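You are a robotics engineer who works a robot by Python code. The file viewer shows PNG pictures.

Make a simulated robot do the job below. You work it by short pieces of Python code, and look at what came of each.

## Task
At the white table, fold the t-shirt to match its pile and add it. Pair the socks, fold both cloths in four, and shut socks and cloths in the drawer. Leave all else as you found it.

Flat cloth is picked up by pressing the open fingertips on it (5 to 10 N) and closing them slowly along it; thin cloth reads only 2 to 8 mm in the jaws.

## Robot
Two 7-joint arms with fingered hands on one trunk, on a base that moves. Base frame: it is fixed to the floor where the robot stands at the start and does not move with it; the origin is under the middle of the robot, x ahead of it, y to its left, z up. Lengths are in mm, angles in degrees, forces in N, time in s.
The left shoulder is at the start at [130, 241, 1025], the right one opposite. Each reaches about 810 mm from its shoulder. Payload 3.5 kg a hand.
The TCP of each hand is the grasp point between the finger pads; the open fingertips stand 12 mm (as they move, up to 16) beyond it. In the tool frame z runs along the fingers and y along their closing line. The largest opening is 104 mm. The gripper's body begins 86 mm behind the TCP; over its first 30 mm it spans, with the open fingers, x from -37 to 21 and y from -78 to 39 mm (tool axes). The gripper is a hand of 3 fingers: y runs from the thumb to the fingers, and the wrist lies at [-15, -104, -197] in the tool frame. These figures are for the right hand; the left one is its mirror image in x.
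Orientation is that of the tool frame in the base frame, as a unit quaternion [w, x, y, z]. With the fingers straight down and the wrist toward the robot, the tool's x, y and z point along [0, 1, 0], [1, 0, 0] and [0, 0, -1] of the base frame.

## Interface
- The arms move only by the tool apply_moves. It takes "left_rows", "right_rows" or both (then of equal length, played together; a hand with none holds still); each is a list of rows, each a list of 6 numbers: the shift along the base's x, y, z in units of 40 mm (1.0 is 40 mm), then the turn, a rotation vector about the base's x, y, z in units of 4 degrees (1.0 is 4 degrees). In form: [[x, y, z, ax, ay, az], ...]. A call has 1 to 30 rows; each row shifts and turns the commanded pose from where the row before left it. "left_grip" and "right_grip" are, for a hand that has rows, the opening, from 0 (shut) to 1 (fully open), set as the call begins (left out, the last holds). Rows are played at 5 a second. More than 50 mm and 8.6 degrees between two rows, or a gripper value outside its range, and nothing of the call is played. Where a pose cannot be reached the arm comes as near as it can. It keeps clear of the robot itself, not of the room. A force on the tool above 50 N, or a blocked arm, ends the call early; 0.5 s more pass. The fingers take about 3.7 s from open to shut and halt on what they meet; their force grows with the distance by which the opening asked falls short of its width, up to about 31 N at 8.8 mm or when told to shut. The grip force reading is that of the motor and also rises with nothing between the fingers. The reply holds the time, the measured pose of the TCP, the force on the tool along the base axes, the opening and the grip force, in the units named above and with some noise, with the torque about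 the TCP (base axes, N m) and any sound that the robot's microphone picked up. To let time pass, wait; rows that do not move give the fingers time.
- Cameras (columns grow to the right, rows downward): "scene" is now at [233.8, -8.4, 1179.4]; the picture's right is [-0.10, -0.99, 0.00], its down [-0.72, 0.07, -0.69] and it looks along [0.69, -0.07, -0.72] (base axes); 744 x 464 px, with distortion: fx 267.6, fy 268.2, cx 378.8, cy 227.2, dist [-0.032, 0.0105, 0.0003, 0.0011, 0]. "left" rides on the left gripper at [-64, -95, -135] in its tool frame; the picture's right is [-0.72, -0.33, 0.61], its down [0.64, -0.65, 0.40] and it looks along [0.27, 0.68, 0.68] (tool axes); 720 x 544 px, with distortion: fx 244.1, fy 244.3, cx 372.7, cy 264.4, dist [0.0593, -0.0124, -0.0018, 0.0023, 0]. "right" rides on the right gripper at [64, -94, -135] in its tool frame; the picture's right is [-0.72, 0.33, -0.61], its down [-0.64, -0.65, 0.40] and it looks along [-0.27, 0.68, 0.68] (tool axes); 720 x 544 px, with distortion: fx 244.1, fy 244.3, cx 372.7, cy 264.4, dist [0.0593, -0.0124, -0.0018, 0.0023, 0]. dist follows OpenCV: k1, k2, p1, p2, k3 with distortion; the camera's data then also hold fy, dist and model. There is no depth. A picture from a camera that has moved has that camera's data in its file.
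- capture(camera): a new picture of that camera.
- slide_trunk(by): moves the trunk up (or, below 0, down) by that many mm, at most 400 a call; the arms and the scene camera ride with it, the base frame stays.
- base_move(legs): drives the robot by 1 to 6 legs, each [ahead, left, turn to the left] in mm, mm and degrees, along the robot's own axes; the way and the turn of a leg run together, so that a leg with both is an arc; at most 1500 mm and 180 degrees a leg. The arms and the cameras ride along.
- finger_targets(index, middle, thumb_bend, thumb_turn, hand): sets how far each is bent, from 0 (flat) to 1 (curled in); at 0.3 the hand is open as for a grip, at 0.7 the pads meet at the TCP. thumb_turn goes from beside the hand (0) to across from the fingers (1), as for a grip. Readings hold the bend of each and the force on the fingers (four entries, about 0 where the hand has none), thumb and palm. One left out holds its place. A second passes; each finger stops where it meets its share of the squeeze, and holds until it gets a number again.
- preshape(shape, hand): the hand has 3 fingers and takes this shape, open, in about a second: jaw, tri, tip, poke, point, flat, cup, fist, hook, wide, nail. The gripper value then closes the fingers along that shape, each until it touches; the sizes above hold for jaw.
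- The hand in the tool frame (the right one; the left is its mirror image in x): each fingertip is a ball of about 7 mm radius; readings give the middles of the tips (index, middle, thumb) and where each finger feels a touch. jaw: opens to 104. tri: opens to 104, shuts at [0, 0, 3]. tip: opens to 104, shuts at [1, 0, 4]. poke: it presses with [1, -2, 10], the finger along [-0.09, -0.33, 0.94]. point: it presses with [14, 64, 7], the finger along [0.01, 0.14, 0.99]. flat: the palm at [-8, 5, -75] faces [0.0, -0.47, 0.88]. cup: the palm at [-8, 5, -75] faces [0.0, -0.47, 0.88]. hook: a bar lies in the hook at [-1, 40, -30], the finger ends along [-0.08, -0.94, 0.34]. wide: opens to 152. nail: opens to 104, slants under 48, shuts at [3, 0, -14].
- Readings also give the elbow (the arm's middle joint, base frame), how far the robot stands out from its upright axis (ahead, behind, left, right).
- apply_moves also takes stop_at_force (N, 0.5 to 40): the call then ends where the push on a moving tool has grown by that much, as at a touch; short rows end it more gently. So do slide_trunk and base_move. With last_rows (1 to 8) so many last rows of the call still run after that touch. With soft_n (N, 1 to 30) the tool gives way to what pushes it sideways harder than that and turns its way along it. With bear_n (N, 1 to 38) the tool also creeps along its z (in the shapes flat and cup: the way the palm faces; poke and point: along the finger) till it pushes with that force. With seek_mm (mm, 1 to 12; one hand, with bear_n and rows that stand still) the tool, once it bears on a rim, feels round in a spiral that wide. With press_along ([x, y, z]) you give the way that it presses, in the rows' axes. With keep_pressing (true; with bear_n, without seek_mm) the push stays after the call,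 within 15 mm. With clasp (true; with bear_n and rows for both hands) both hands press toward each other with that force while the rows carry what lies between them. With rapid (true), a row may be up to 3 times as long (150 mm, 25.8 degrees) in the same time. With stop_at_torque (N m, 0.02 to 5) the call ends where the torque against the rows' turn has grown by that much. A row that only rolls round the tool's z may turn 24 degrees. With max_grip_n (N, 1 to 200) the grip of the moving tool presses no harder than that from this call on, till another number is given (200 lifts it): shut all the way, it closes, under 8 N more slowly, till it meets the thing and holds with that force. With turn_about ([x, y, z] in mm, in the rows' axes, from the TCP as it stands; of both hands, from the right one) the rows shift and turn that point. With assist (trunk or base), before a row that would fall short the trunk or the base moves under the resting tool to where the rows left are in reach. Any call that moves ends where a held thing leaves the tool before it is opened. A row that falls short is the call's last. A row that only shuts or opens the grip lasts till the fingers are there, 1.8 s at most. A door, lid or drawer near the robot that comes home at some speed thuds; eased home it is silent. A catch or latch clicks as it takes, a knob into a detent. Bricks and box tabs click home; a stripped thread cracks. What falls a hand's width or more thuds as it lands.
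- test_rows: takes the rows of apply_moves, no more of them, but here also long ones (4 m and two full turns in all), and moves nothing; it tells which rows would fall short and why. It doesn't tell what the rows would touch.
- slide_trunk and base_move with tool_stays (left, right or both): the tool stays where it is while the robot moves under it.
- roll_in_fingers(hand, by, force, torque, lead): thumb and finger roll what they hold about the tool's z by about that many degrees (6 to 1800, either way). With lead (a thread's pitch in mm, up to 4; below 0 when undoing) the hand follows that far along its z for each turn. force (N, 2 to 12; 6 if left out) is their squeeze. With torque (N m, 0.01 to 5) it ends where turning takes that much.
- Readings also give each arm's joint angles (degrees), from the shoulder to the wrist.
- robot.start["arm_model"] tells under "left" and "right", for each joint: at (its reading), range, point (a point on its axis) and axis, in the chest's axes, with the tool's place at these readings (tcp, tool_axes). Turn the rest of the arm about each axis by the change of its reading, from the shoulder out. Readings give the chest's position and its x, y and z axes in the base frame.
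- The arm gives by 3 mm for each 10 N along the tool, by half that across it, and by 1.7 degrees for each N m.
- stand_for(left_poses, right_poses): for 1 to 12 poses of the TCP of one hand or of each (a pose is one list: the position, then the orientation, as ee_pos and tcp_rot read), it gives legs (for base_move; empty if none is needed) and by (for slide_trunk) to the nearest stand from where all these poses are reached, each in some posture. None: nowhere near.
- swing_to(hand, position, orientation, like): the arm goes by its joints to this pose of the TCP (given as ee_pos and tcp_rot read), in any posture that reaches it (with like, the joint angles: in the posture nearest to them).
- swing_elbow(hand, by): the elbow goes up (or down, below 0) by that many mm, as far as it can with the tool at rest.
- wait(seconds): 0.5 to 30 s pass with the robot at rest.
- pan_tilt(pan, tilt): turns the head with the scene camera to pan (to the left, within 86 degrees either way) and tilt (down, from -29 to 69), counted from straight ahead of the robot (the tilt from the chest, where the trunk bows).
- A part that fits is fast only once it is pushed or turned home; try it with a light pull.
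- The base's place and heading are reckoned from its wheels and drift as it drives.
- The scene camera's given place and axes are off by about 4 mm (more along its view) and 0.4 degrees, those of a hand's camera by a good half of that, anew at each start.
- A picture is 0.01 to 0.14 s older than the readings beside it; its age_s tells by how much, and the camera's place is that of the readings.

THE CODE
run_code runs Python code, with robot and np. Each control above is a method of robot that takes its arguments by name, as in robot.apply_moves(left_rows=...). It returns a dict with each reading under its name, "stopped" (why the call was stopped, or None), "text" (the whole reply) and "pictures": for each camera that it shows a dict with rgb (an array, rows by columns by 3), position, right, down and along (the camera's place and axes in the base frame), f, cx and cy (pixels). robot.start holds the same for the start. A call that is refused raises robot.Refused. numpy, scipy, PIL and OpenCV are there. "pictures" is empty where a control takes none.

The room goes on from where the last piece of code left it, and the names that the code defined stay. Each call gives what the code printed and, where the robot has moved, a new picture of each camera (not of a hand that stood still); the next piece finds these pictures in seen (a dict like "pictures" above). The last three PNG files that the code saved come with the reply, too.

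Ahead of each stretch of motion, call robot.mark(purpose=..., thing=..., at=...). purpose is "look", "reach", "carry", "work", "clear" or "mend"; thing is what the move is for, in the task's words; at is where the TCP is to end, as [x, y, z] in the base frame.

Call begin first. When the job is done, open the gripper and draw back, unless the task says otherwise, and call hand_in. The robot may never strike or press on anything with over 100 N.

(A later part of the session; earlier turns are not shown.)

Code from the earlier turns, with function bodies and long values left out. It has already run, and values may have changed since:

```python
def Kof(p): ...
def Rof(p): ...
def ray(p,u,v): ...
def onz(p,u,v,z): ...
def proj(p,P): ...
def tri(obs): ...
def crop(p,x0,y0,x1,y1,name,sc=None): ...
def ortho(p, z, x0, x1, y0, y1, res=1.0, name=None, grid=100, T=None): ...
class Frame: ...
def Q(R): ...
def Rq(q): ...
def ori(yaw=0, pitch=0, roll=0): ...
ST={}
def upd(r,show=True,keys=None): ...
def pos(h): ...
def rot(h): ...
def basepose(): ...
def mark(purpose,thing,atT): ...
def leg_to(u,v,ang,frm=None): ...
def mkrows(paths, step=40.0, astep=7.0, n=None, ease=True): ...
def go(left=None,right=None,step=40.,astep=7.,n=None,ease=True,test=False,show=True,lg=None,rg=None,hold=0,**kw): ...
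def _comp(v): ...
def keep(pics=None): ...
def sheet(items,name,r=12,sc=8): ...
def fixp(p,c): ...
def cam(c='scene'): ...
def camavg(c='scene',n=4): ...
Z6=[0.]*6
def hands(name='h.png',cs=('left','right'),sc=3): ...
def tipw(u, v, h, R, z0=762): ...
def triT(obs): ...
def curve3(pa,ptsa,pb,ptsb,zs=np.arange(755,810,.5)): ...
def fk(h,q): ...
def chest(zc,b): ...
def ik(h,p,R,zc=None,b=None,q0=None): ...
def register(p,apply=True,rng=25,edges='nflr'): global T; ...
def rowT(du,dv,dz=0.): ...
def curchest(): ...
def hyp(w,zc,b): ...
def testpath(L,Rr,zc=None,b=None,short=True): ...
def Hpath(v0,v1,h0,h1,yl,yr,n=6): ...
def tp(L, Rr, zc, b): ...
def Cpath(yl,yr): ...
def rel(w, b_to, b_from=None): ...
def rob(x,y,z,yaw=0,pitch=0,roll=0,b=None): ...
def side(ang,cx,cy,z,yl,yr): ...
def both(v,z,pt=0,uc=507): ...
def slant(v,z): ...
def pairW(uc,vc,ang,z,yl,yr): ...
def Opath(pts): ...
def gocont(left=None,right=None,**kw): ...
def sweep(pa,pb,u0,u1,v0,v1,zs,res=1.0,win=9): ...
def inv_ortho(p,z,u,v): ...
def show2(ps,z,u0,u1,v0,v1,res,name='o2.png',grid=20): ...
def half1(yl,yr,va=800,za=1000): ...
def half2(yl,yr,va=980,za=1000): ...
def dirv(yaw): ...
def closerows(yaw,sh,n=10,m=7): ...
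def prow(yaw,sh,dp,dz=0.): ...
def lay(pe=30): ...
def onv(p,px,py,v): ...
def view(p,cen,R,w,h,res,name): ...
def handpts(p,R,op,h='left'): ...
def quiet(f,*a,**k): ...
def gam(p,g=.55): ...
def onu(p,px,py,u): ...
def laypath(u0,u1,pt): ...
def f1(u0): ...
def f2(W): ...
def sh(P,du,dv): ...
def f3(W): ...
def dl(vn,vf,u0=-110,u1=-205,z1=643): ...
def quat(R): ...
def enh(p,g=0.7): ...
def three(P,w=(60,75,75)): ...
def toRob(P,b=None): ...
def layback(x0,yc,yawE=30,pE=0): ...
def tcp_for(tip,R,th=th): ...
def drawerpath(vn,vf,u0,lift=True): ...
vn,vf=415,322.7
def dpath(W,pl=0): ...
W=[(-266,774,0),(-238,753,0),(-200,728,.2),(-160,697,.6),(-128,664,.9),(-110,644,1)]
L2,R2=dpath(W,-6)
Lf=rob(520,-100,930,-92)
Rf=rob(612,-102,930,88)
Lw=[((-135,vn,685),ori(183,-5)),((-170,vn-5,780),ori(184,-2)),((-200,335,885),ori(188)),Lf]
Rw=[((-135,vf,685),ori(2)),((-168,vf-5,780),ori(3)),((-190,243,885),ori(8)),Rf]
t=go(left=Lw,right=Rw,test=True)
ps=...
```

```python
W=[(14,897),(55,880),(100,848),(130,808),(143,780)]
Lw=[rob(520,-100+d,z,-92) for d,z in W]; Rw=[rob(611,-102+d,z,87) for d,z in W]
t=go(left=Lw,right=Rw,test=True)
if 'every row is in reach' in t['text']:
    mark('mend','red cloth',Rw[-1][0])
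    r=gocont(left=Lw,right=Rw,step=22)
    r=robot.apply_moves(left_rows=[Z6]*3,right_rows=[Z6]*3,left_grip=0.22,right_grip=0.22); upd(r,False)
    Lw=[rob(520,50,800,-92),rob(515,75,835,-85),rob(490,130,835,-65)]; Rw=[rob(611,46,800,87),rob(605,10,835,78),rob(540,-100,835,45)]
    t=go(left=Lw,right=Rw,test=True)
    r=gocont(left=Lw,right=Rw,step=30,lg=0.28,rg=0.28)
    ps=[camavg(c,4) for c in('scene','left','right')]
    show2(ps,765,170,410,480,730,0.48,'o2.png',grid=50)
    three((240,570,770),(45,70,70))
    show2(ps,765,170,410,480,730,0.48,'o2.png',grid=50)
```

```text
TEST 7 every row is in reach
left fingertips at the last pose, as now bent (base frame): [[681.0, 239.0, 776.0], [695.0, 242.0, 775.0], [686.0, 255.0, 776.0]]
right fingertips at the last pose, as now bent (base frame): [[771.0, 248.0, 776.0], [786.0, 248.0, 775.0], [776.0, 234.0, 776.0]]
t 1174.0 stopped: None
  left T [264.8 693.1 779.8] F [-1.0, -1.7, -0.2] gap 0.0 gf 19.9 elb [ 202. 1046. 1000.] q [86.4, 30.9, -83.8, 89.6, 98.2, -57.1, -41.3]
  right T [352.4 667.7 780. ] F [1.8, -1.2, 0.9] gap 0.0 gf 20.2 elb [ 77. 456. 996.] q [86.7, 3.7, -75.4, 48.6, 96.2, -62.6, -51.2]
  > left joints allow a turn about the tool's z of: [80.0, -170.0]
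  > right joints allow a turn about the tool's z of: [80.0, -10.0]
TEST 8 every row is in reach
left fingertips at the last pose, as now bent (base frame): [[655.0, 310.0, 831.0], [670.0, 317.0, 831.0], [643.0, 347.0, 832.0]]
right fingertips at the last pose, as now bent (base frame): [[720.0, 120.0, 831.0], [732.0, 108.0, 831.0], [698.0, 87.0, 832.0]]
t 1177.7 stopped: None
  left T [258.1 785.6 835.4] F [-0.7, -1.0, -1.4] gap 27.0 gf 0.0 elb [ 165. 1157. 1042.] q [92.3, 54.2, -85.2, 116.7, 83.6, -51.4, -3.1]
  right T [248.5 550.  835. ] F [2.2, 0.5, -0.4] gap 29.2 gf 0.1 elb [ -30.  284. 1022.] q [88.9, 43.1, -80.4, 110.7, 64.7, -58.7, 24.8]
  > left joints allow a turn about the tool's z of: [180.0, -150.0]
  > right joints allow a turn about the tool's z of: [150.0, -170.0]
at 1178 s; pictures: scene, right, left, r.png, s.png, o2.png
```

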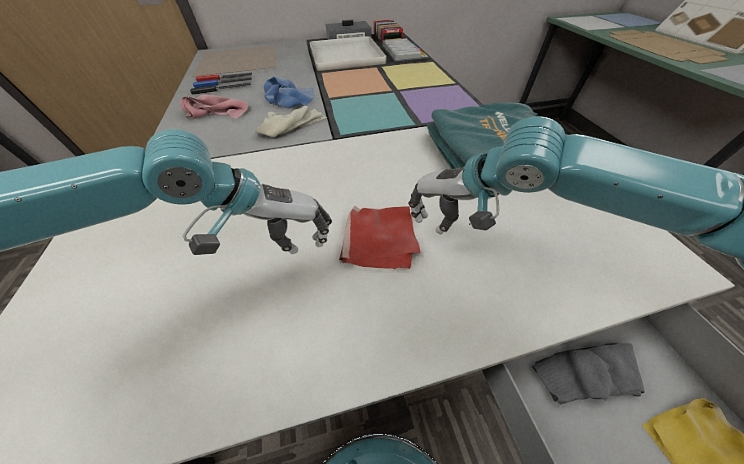

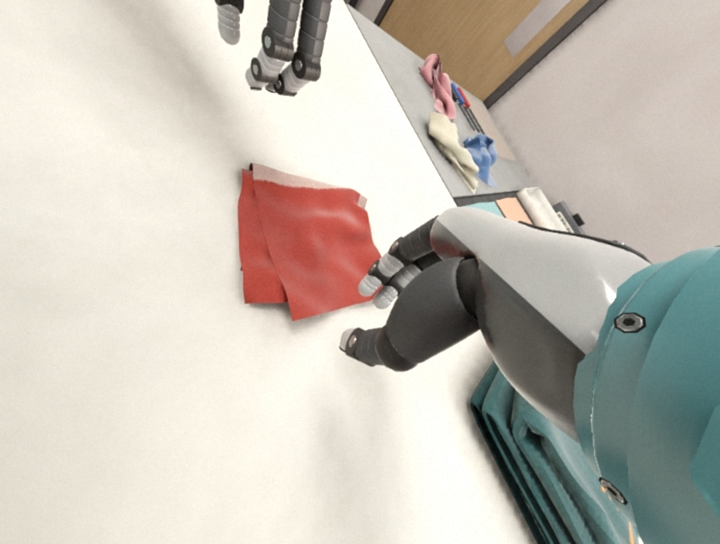

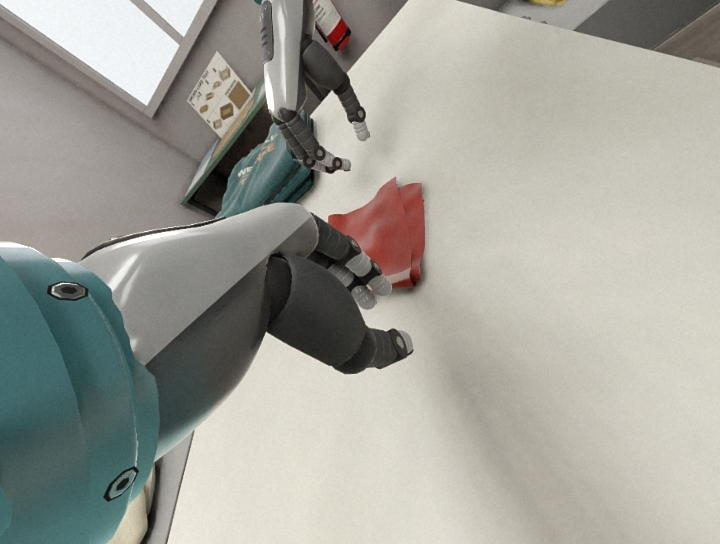

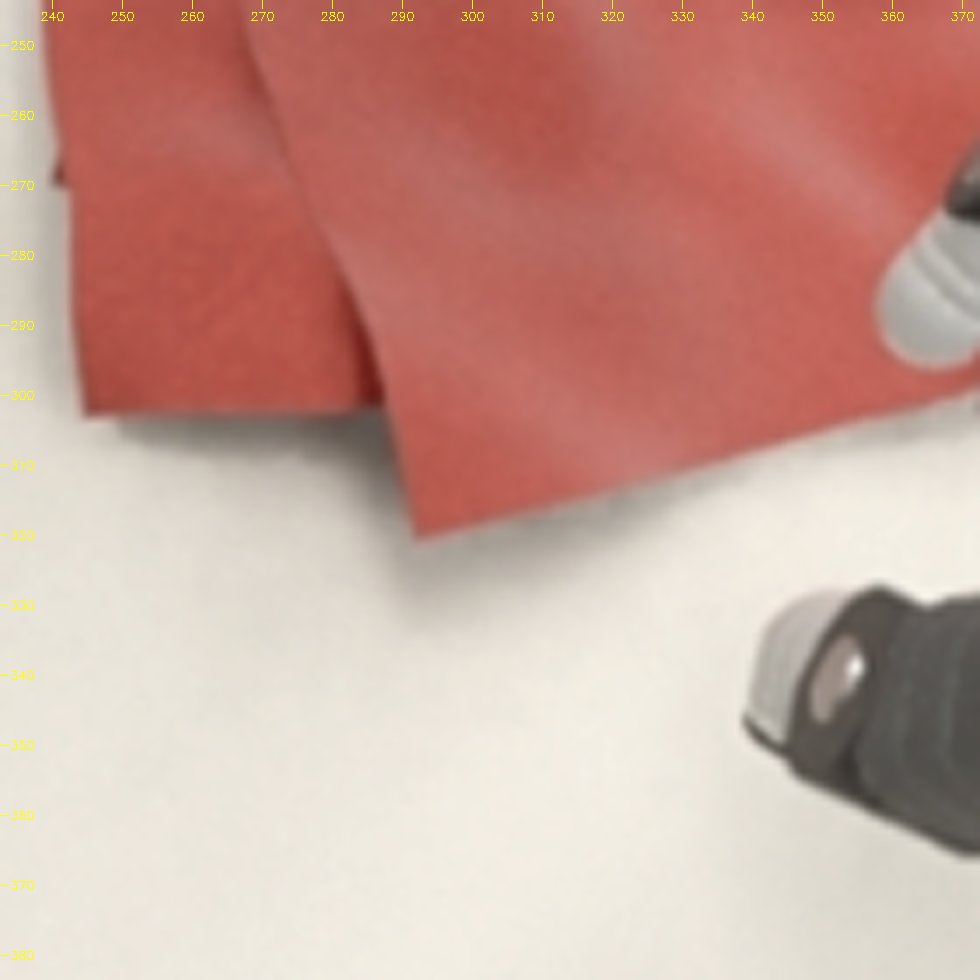

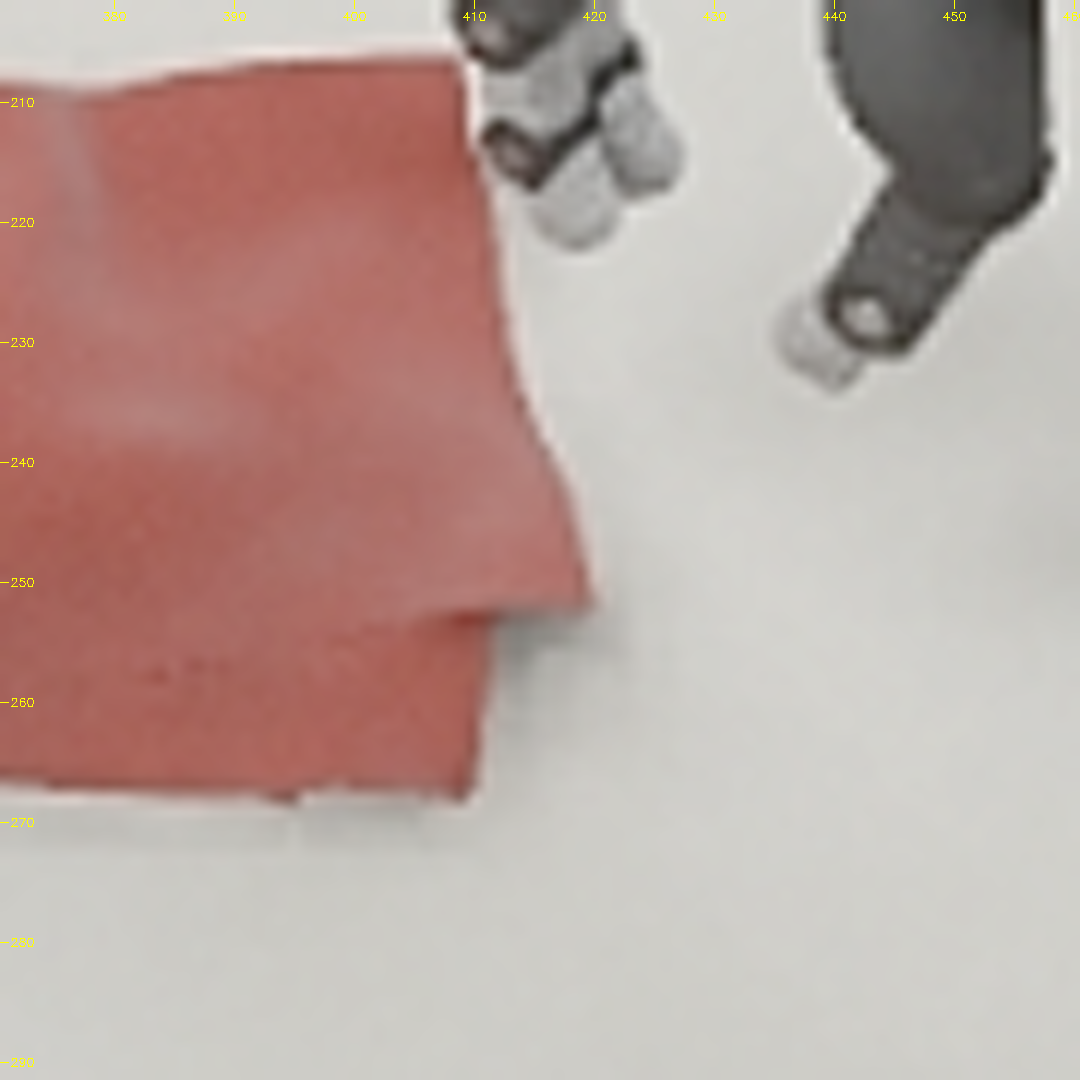

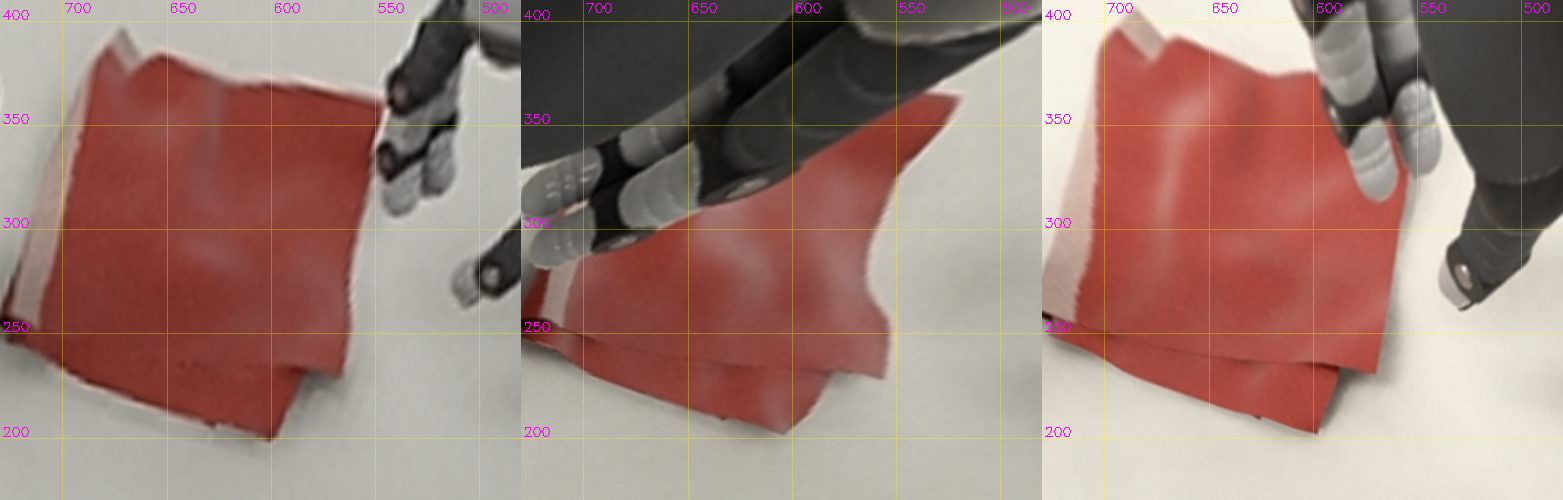

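```python
print('L1',triT([(ps[0],419.7,252),(ps[1],395.5,177.5),(ps[2],292,320.7)]))
print('L2',triT([(ps[0],409.5,268.3),(ps[1],421.5,183),(ps[2],244.7,303)]))
YR=52
Fc=np.array([244,581.5,0]); P=Fc-np.r_[dirv(YR)[:2],0]*19
Rw=[(P+[0,0,805],ori(YR)),(P+[0,0,777],ori(YR))]
t=go(right=Rw,test=True)
if 'every row is in reach' in t['text']:
    mark('mend','red cloth',Rw[-1][0])
    r=go(right=Rw,step=20,rg=0.22,show=False)
    r=robot.apply_moves(right_rows=[Z6]*3,bear_n=3); upd(r)
    ps=[camavg(c,3) for c in('scene','left','right')]
    three((235,572,770),(35,50,55))
```

```text
L1 (array([226.8, 569.2, 771.5]), [0.9, 0.2, 0.7])
L2 (array([202.2, 598.7, 760. ]), [1.1, 0.3, 1.4])
TEST 5 every row is in reach
right fingertips at the last pose, as now bent (base frame): [[693.0, 136.0, 773.0], [709.0, 130.0, 773.0], [683.0, 91.0, 774.0]]
t 1180.5 stopped: None
  left T [258.1 785.4 835.5] F [-1.0, -1.1, -1.2] gap 27.0 gf 0.1 elb [ 165. 1157. 1042.] q [92.4, 54.2, -85.2, 116.7, 83.7, -51.5, -3.1]
  right T [231.7 566.5 773. ] F [2.4, -0.9, 0.5] gap 22.3 gf 0.0 elb [-30. 290. 997.] q [83.7, 41.6, -84.1, 103.9, 76.7, -49.1, -6.0]
  > left_mean force: [-0.95, -1.09, -1.09]
  > right_mean force: [2.62, -0.63, -0.49]
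  > right joints allow a turn about the tool's z of: [170.0, -160.0]
at 1181 s; pictures: scene, right, l.png, r.png, s.png
```

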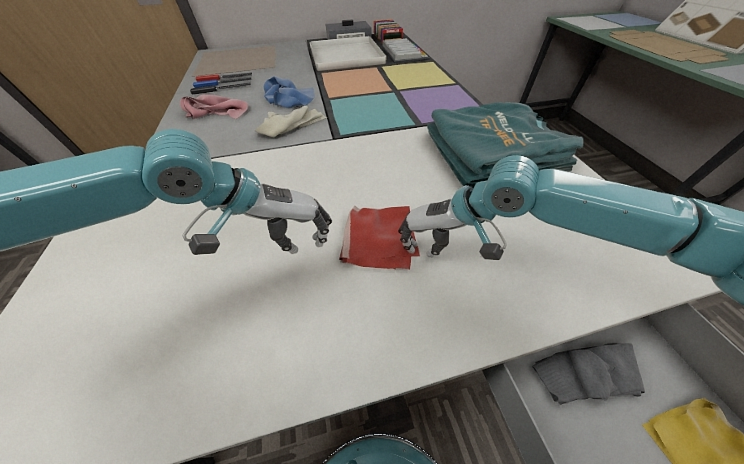

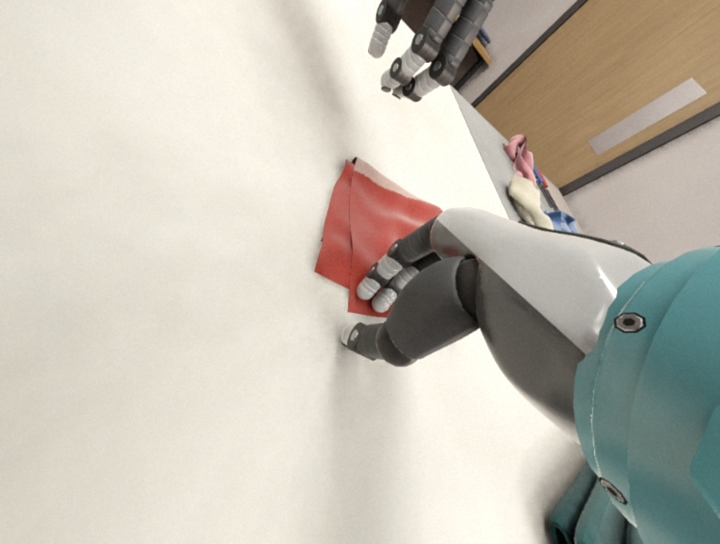

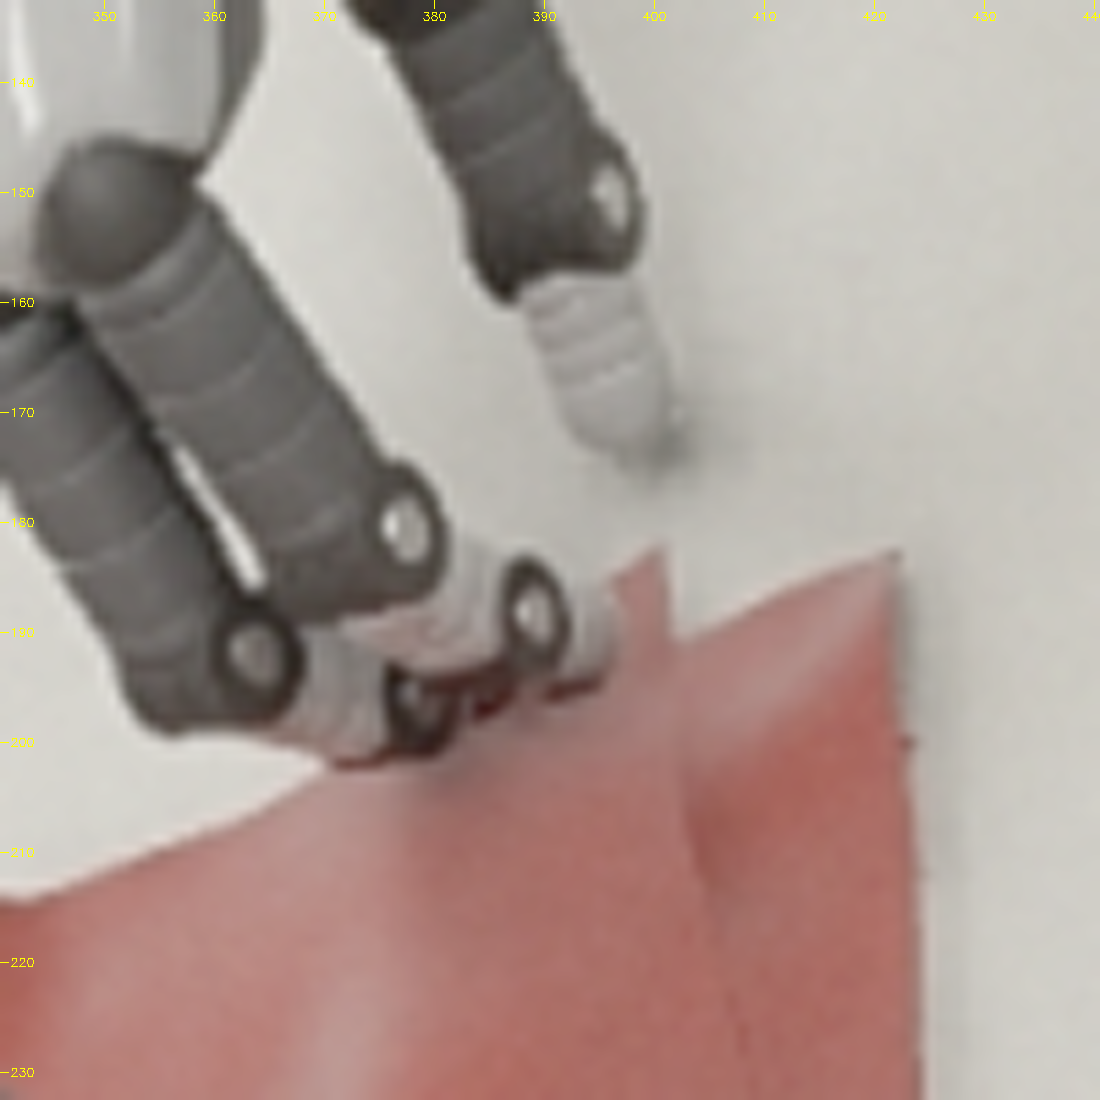

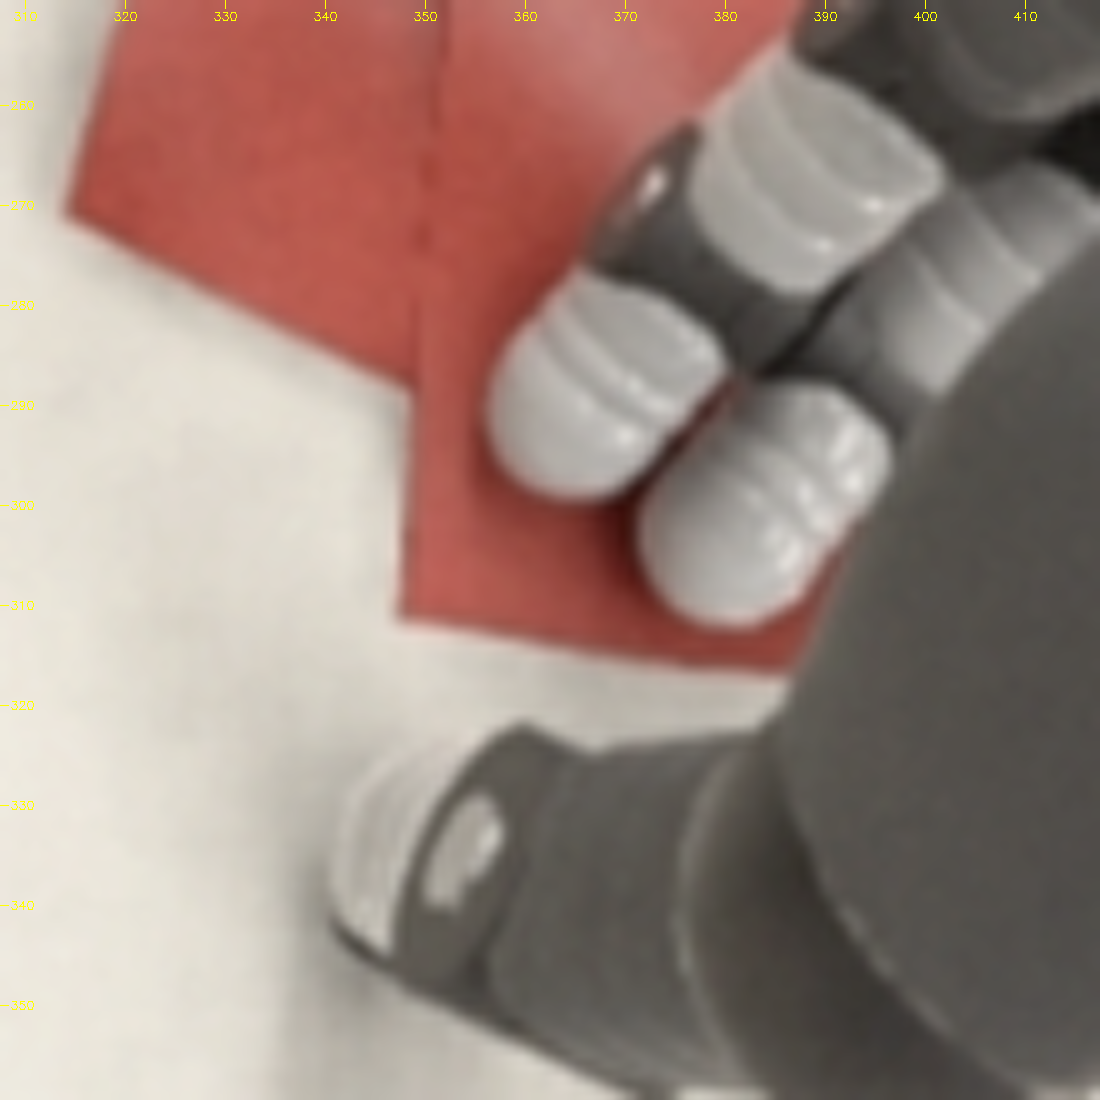

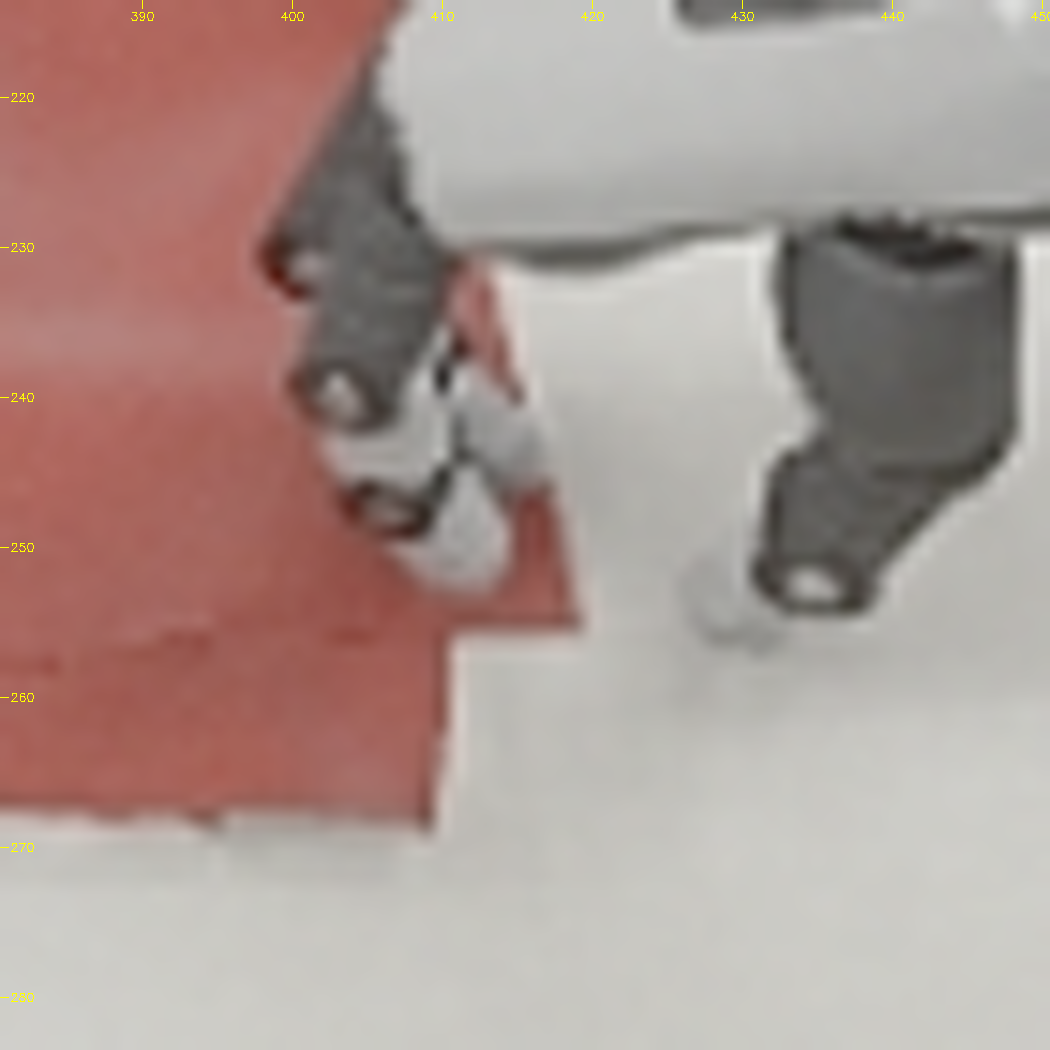

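```python
p0=pos('right'); P=np.array([245,590.5,0])
r=go(right=[(p0+[2,3,9],ori(YR)),(P+[0,0,786],ori(YR)),(P+[0,0,776],ori(YR))],step=12,rg=0.27,show=False)
r=robot.apply_moves(right_rows=[Z6]*3,bear_n=6); upd(r,False)
hands('h0.png',('right',))
r=robot.apply_moves(right_rows=closerows(YR,12,9,6),bear_n=6,right_grip=0,max_grip_n=20); upd(r); print(r['right_fingertips'])
ps=[camavg(c,3) for c in('scene','left','right')]
three((245,592,770),(35,50,55))
```

```text
t 1185.1 stopped: None
  left T [257.9 785.5 835.5] F [-0.9, -0.9, -0.8] gap 27.0 gf 0.0 elb [ 165. 1157. 1042.] q [92.4, 54.2, -85.2, 116.7, 83.7, -51.5, -3.1]
  right T [253.  600.  773.8] F [1.4, -1.0, 4.7] gap 0.0 gf 19.7 elb [ -2. 317. 992.] q [84.1, 34.2, -83.7, 98.6, 75.3, -50.6, -3.6]
  > left_mean force: [-1.04, -0.96, -0.73]
  > right_mean force: [1.14, -1.0, 6.26]
  > right joints allow a turn about the tool's z of: [180.0, -150.0]
[[4.7, 1.2, 3.4], [-10.4, 0.0, 2.7], [-1.2, -8.4, 3.1]]
at 1185 s; pictures: scene, right, l.png, r.png, s.png
```

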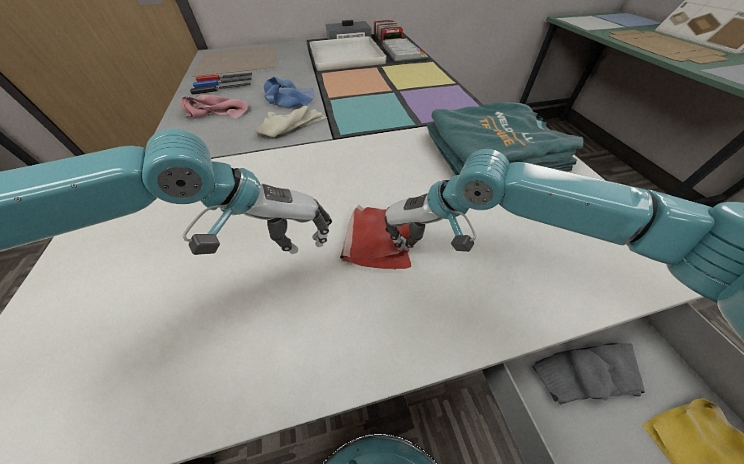

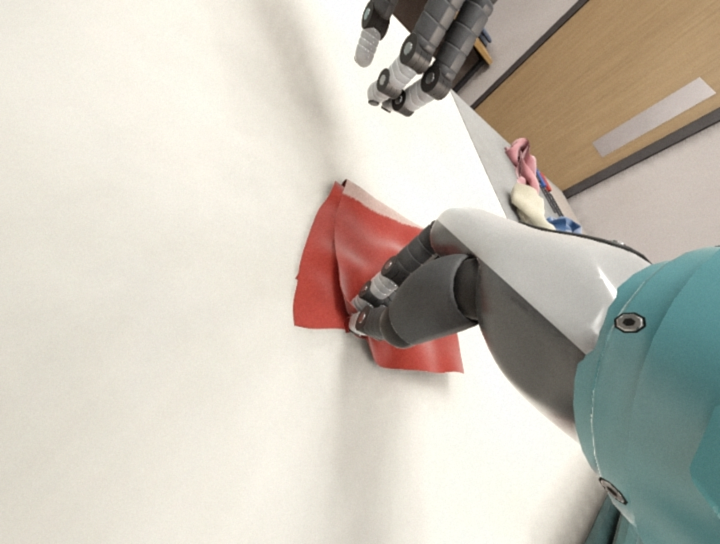

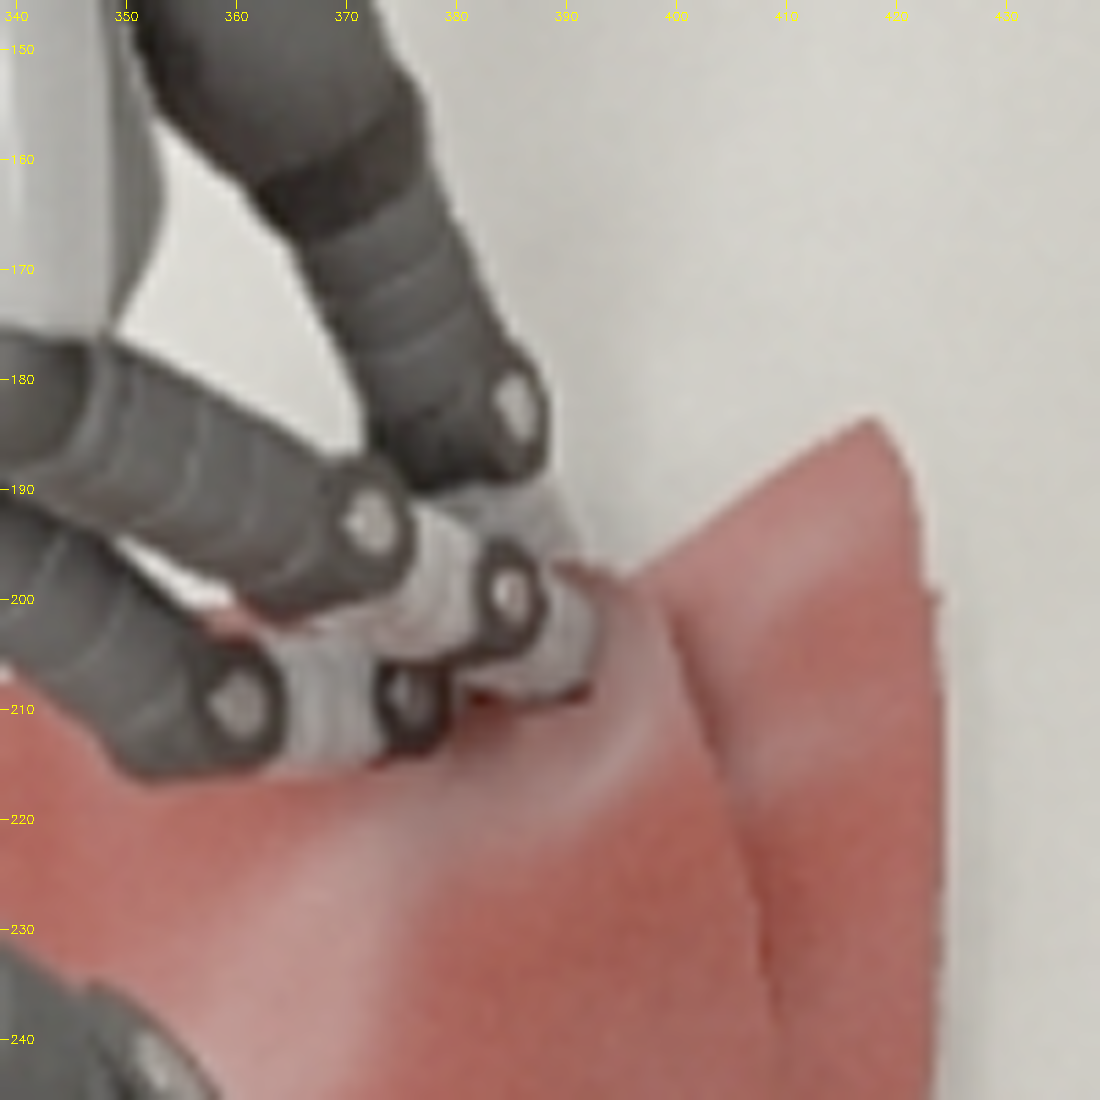

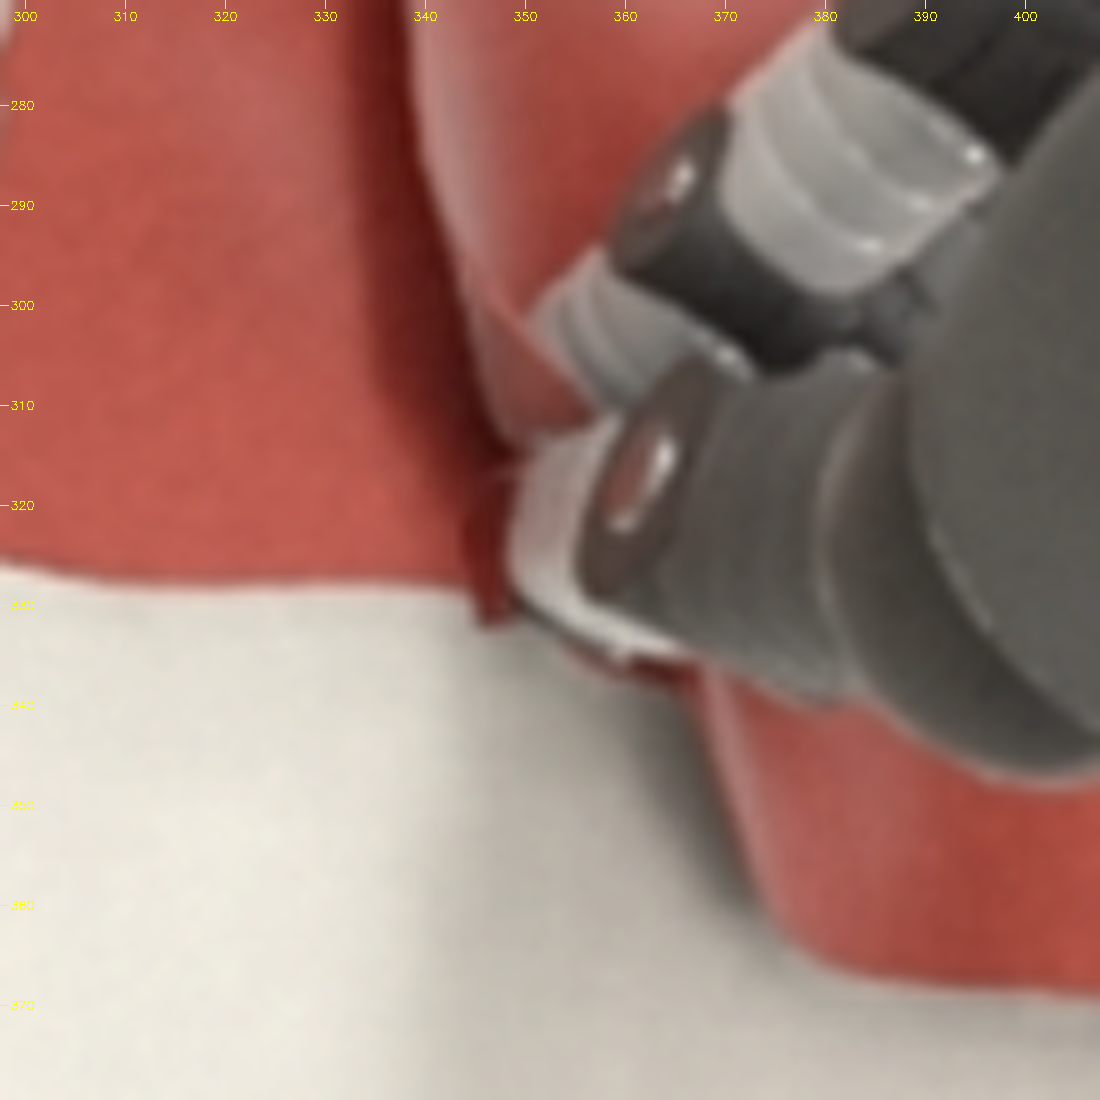

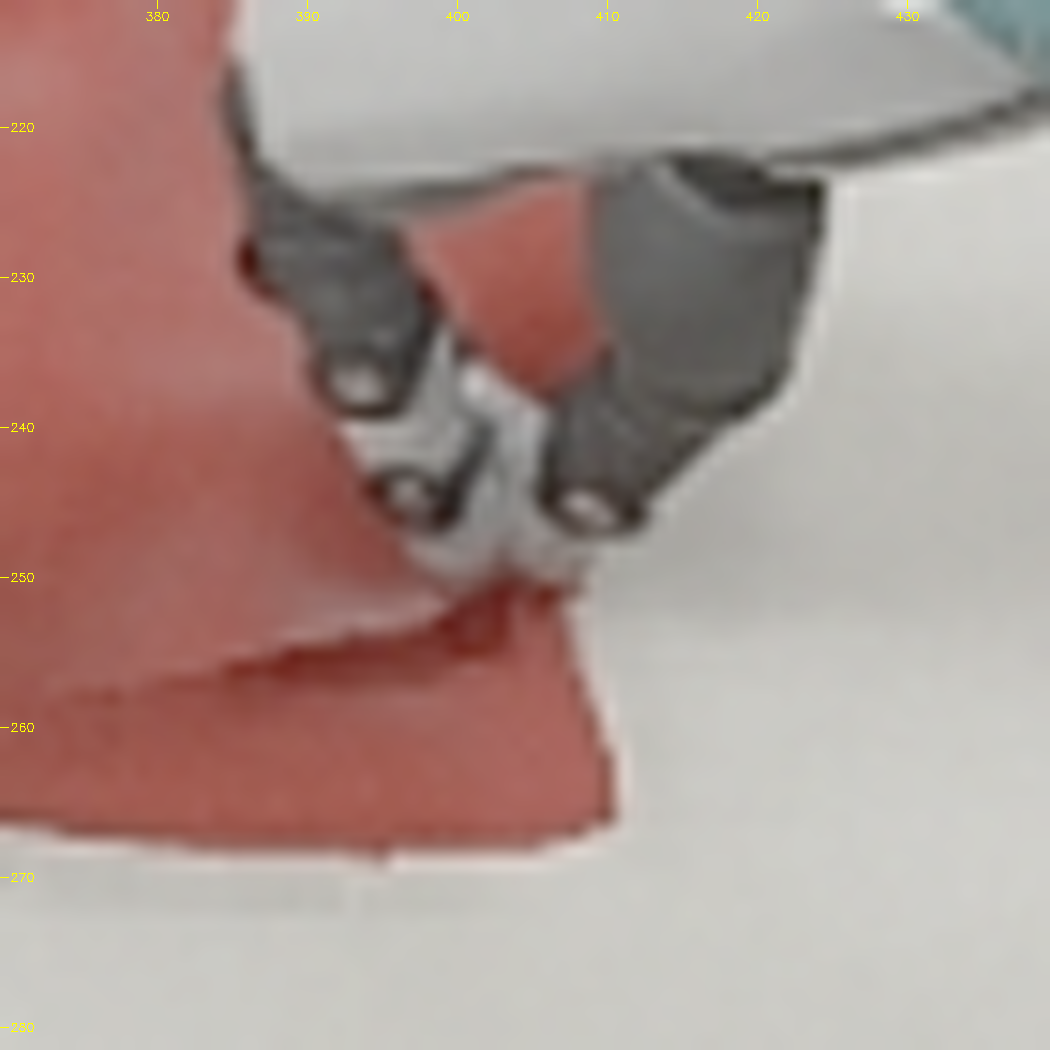

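```python
import inspect
print(pos('left'),pos('right'),basepose())
ps=[camavg('scene',4),camavg('left',3),camavg('right',3)]
three(np.array([260,630,765]),(90,200,200))
```

```text
[257.89835262 785.50109171 835.5       ] [252.96081797 600.0459199  773.8       ] [-248.90433163  783.90132945  -14.72442232]
at 1185 s; pictures: l.png, r.png, s.png
```

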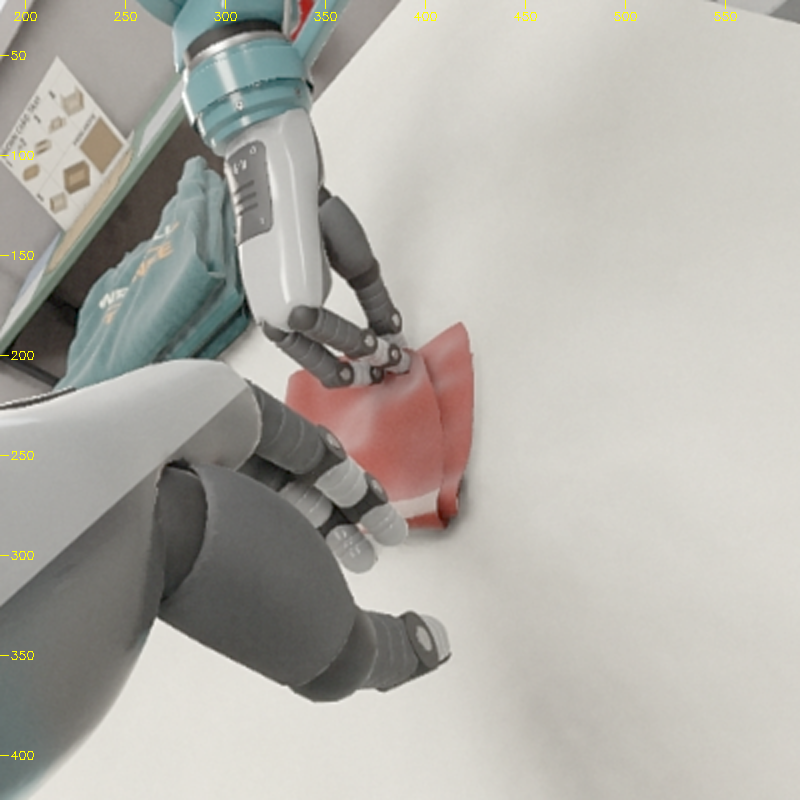

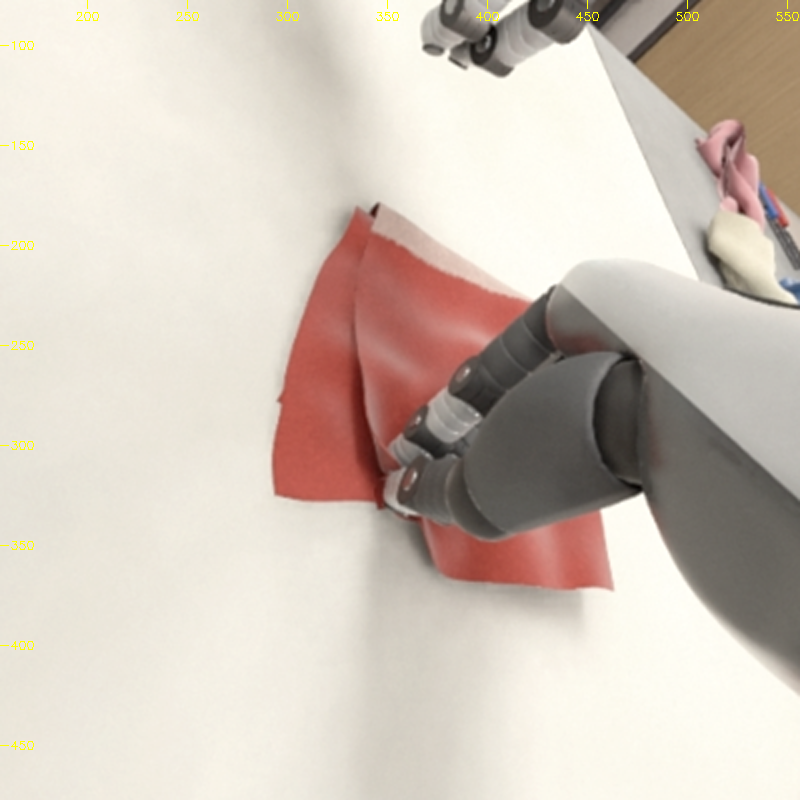

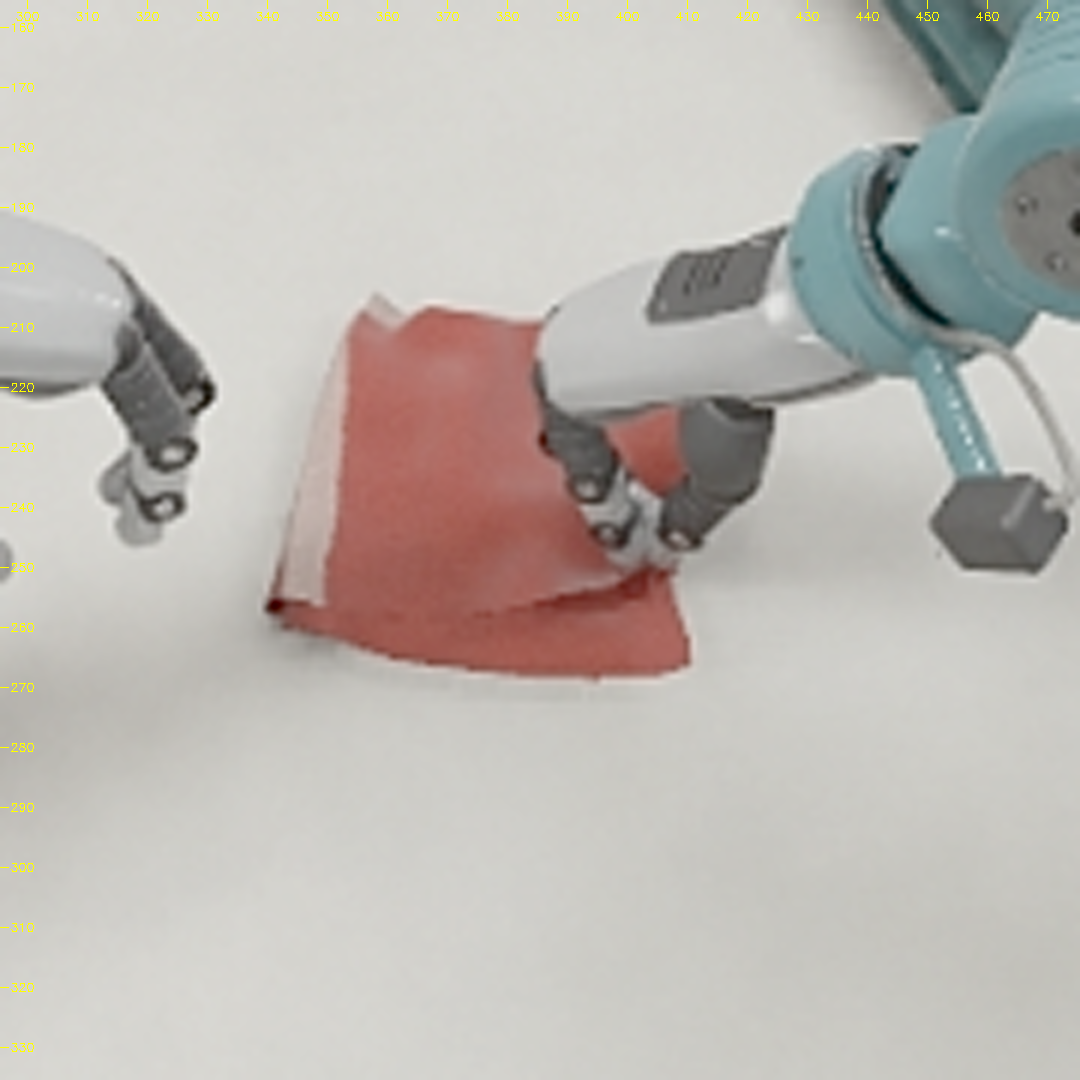

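```python
mark('work','red cloth',(275,600,835))
r=gocont(right=[((258,601,795),ori(52)),((275,600,835),ori(50))],step=20)
ps=[camavg('scene',3),camavg('left',2),camavg('right',2)]
three(np.array([260,630,785]),(90,130,200))
print({k:v for k,v in ST.items() if 'tip' in k})
```

```text
t 1186.6 stopped: None
  left T [258.1 785.4 835.5] F [-0.9, -1.0, -1.3] gap 27.0 gf 0.0 elb [ 165. 1157. 1042.] q [92.4, 54.2, -85.2, 116.7, 83.7, -51.5, -3.1]
  right T [274.  600.4 832.1] F [2.4, -0.6, -0.9] gap 0.0 gf 20.3 elb [  13.  323. 1018.] q [89.8, 32.3, -79.9, 96.6, 79.8, -56.8, -2.4]
  > right joints allow a turn about the tool's z of: [190.0, -100.0]
{'left_fingertips': [[-6.1, 22.7, 4.1], [11.8, 22.3, 3.5], [-1.0, -22.6, 2.9]], 'right_fingertips': [[6.0, 2.9, 4.6], [-10.3, -0.7, 2.5], [-1.4, -4.9, 3.0]]}
at 1187 s; pictures: scene, right, l.png, r.png, s.png
```

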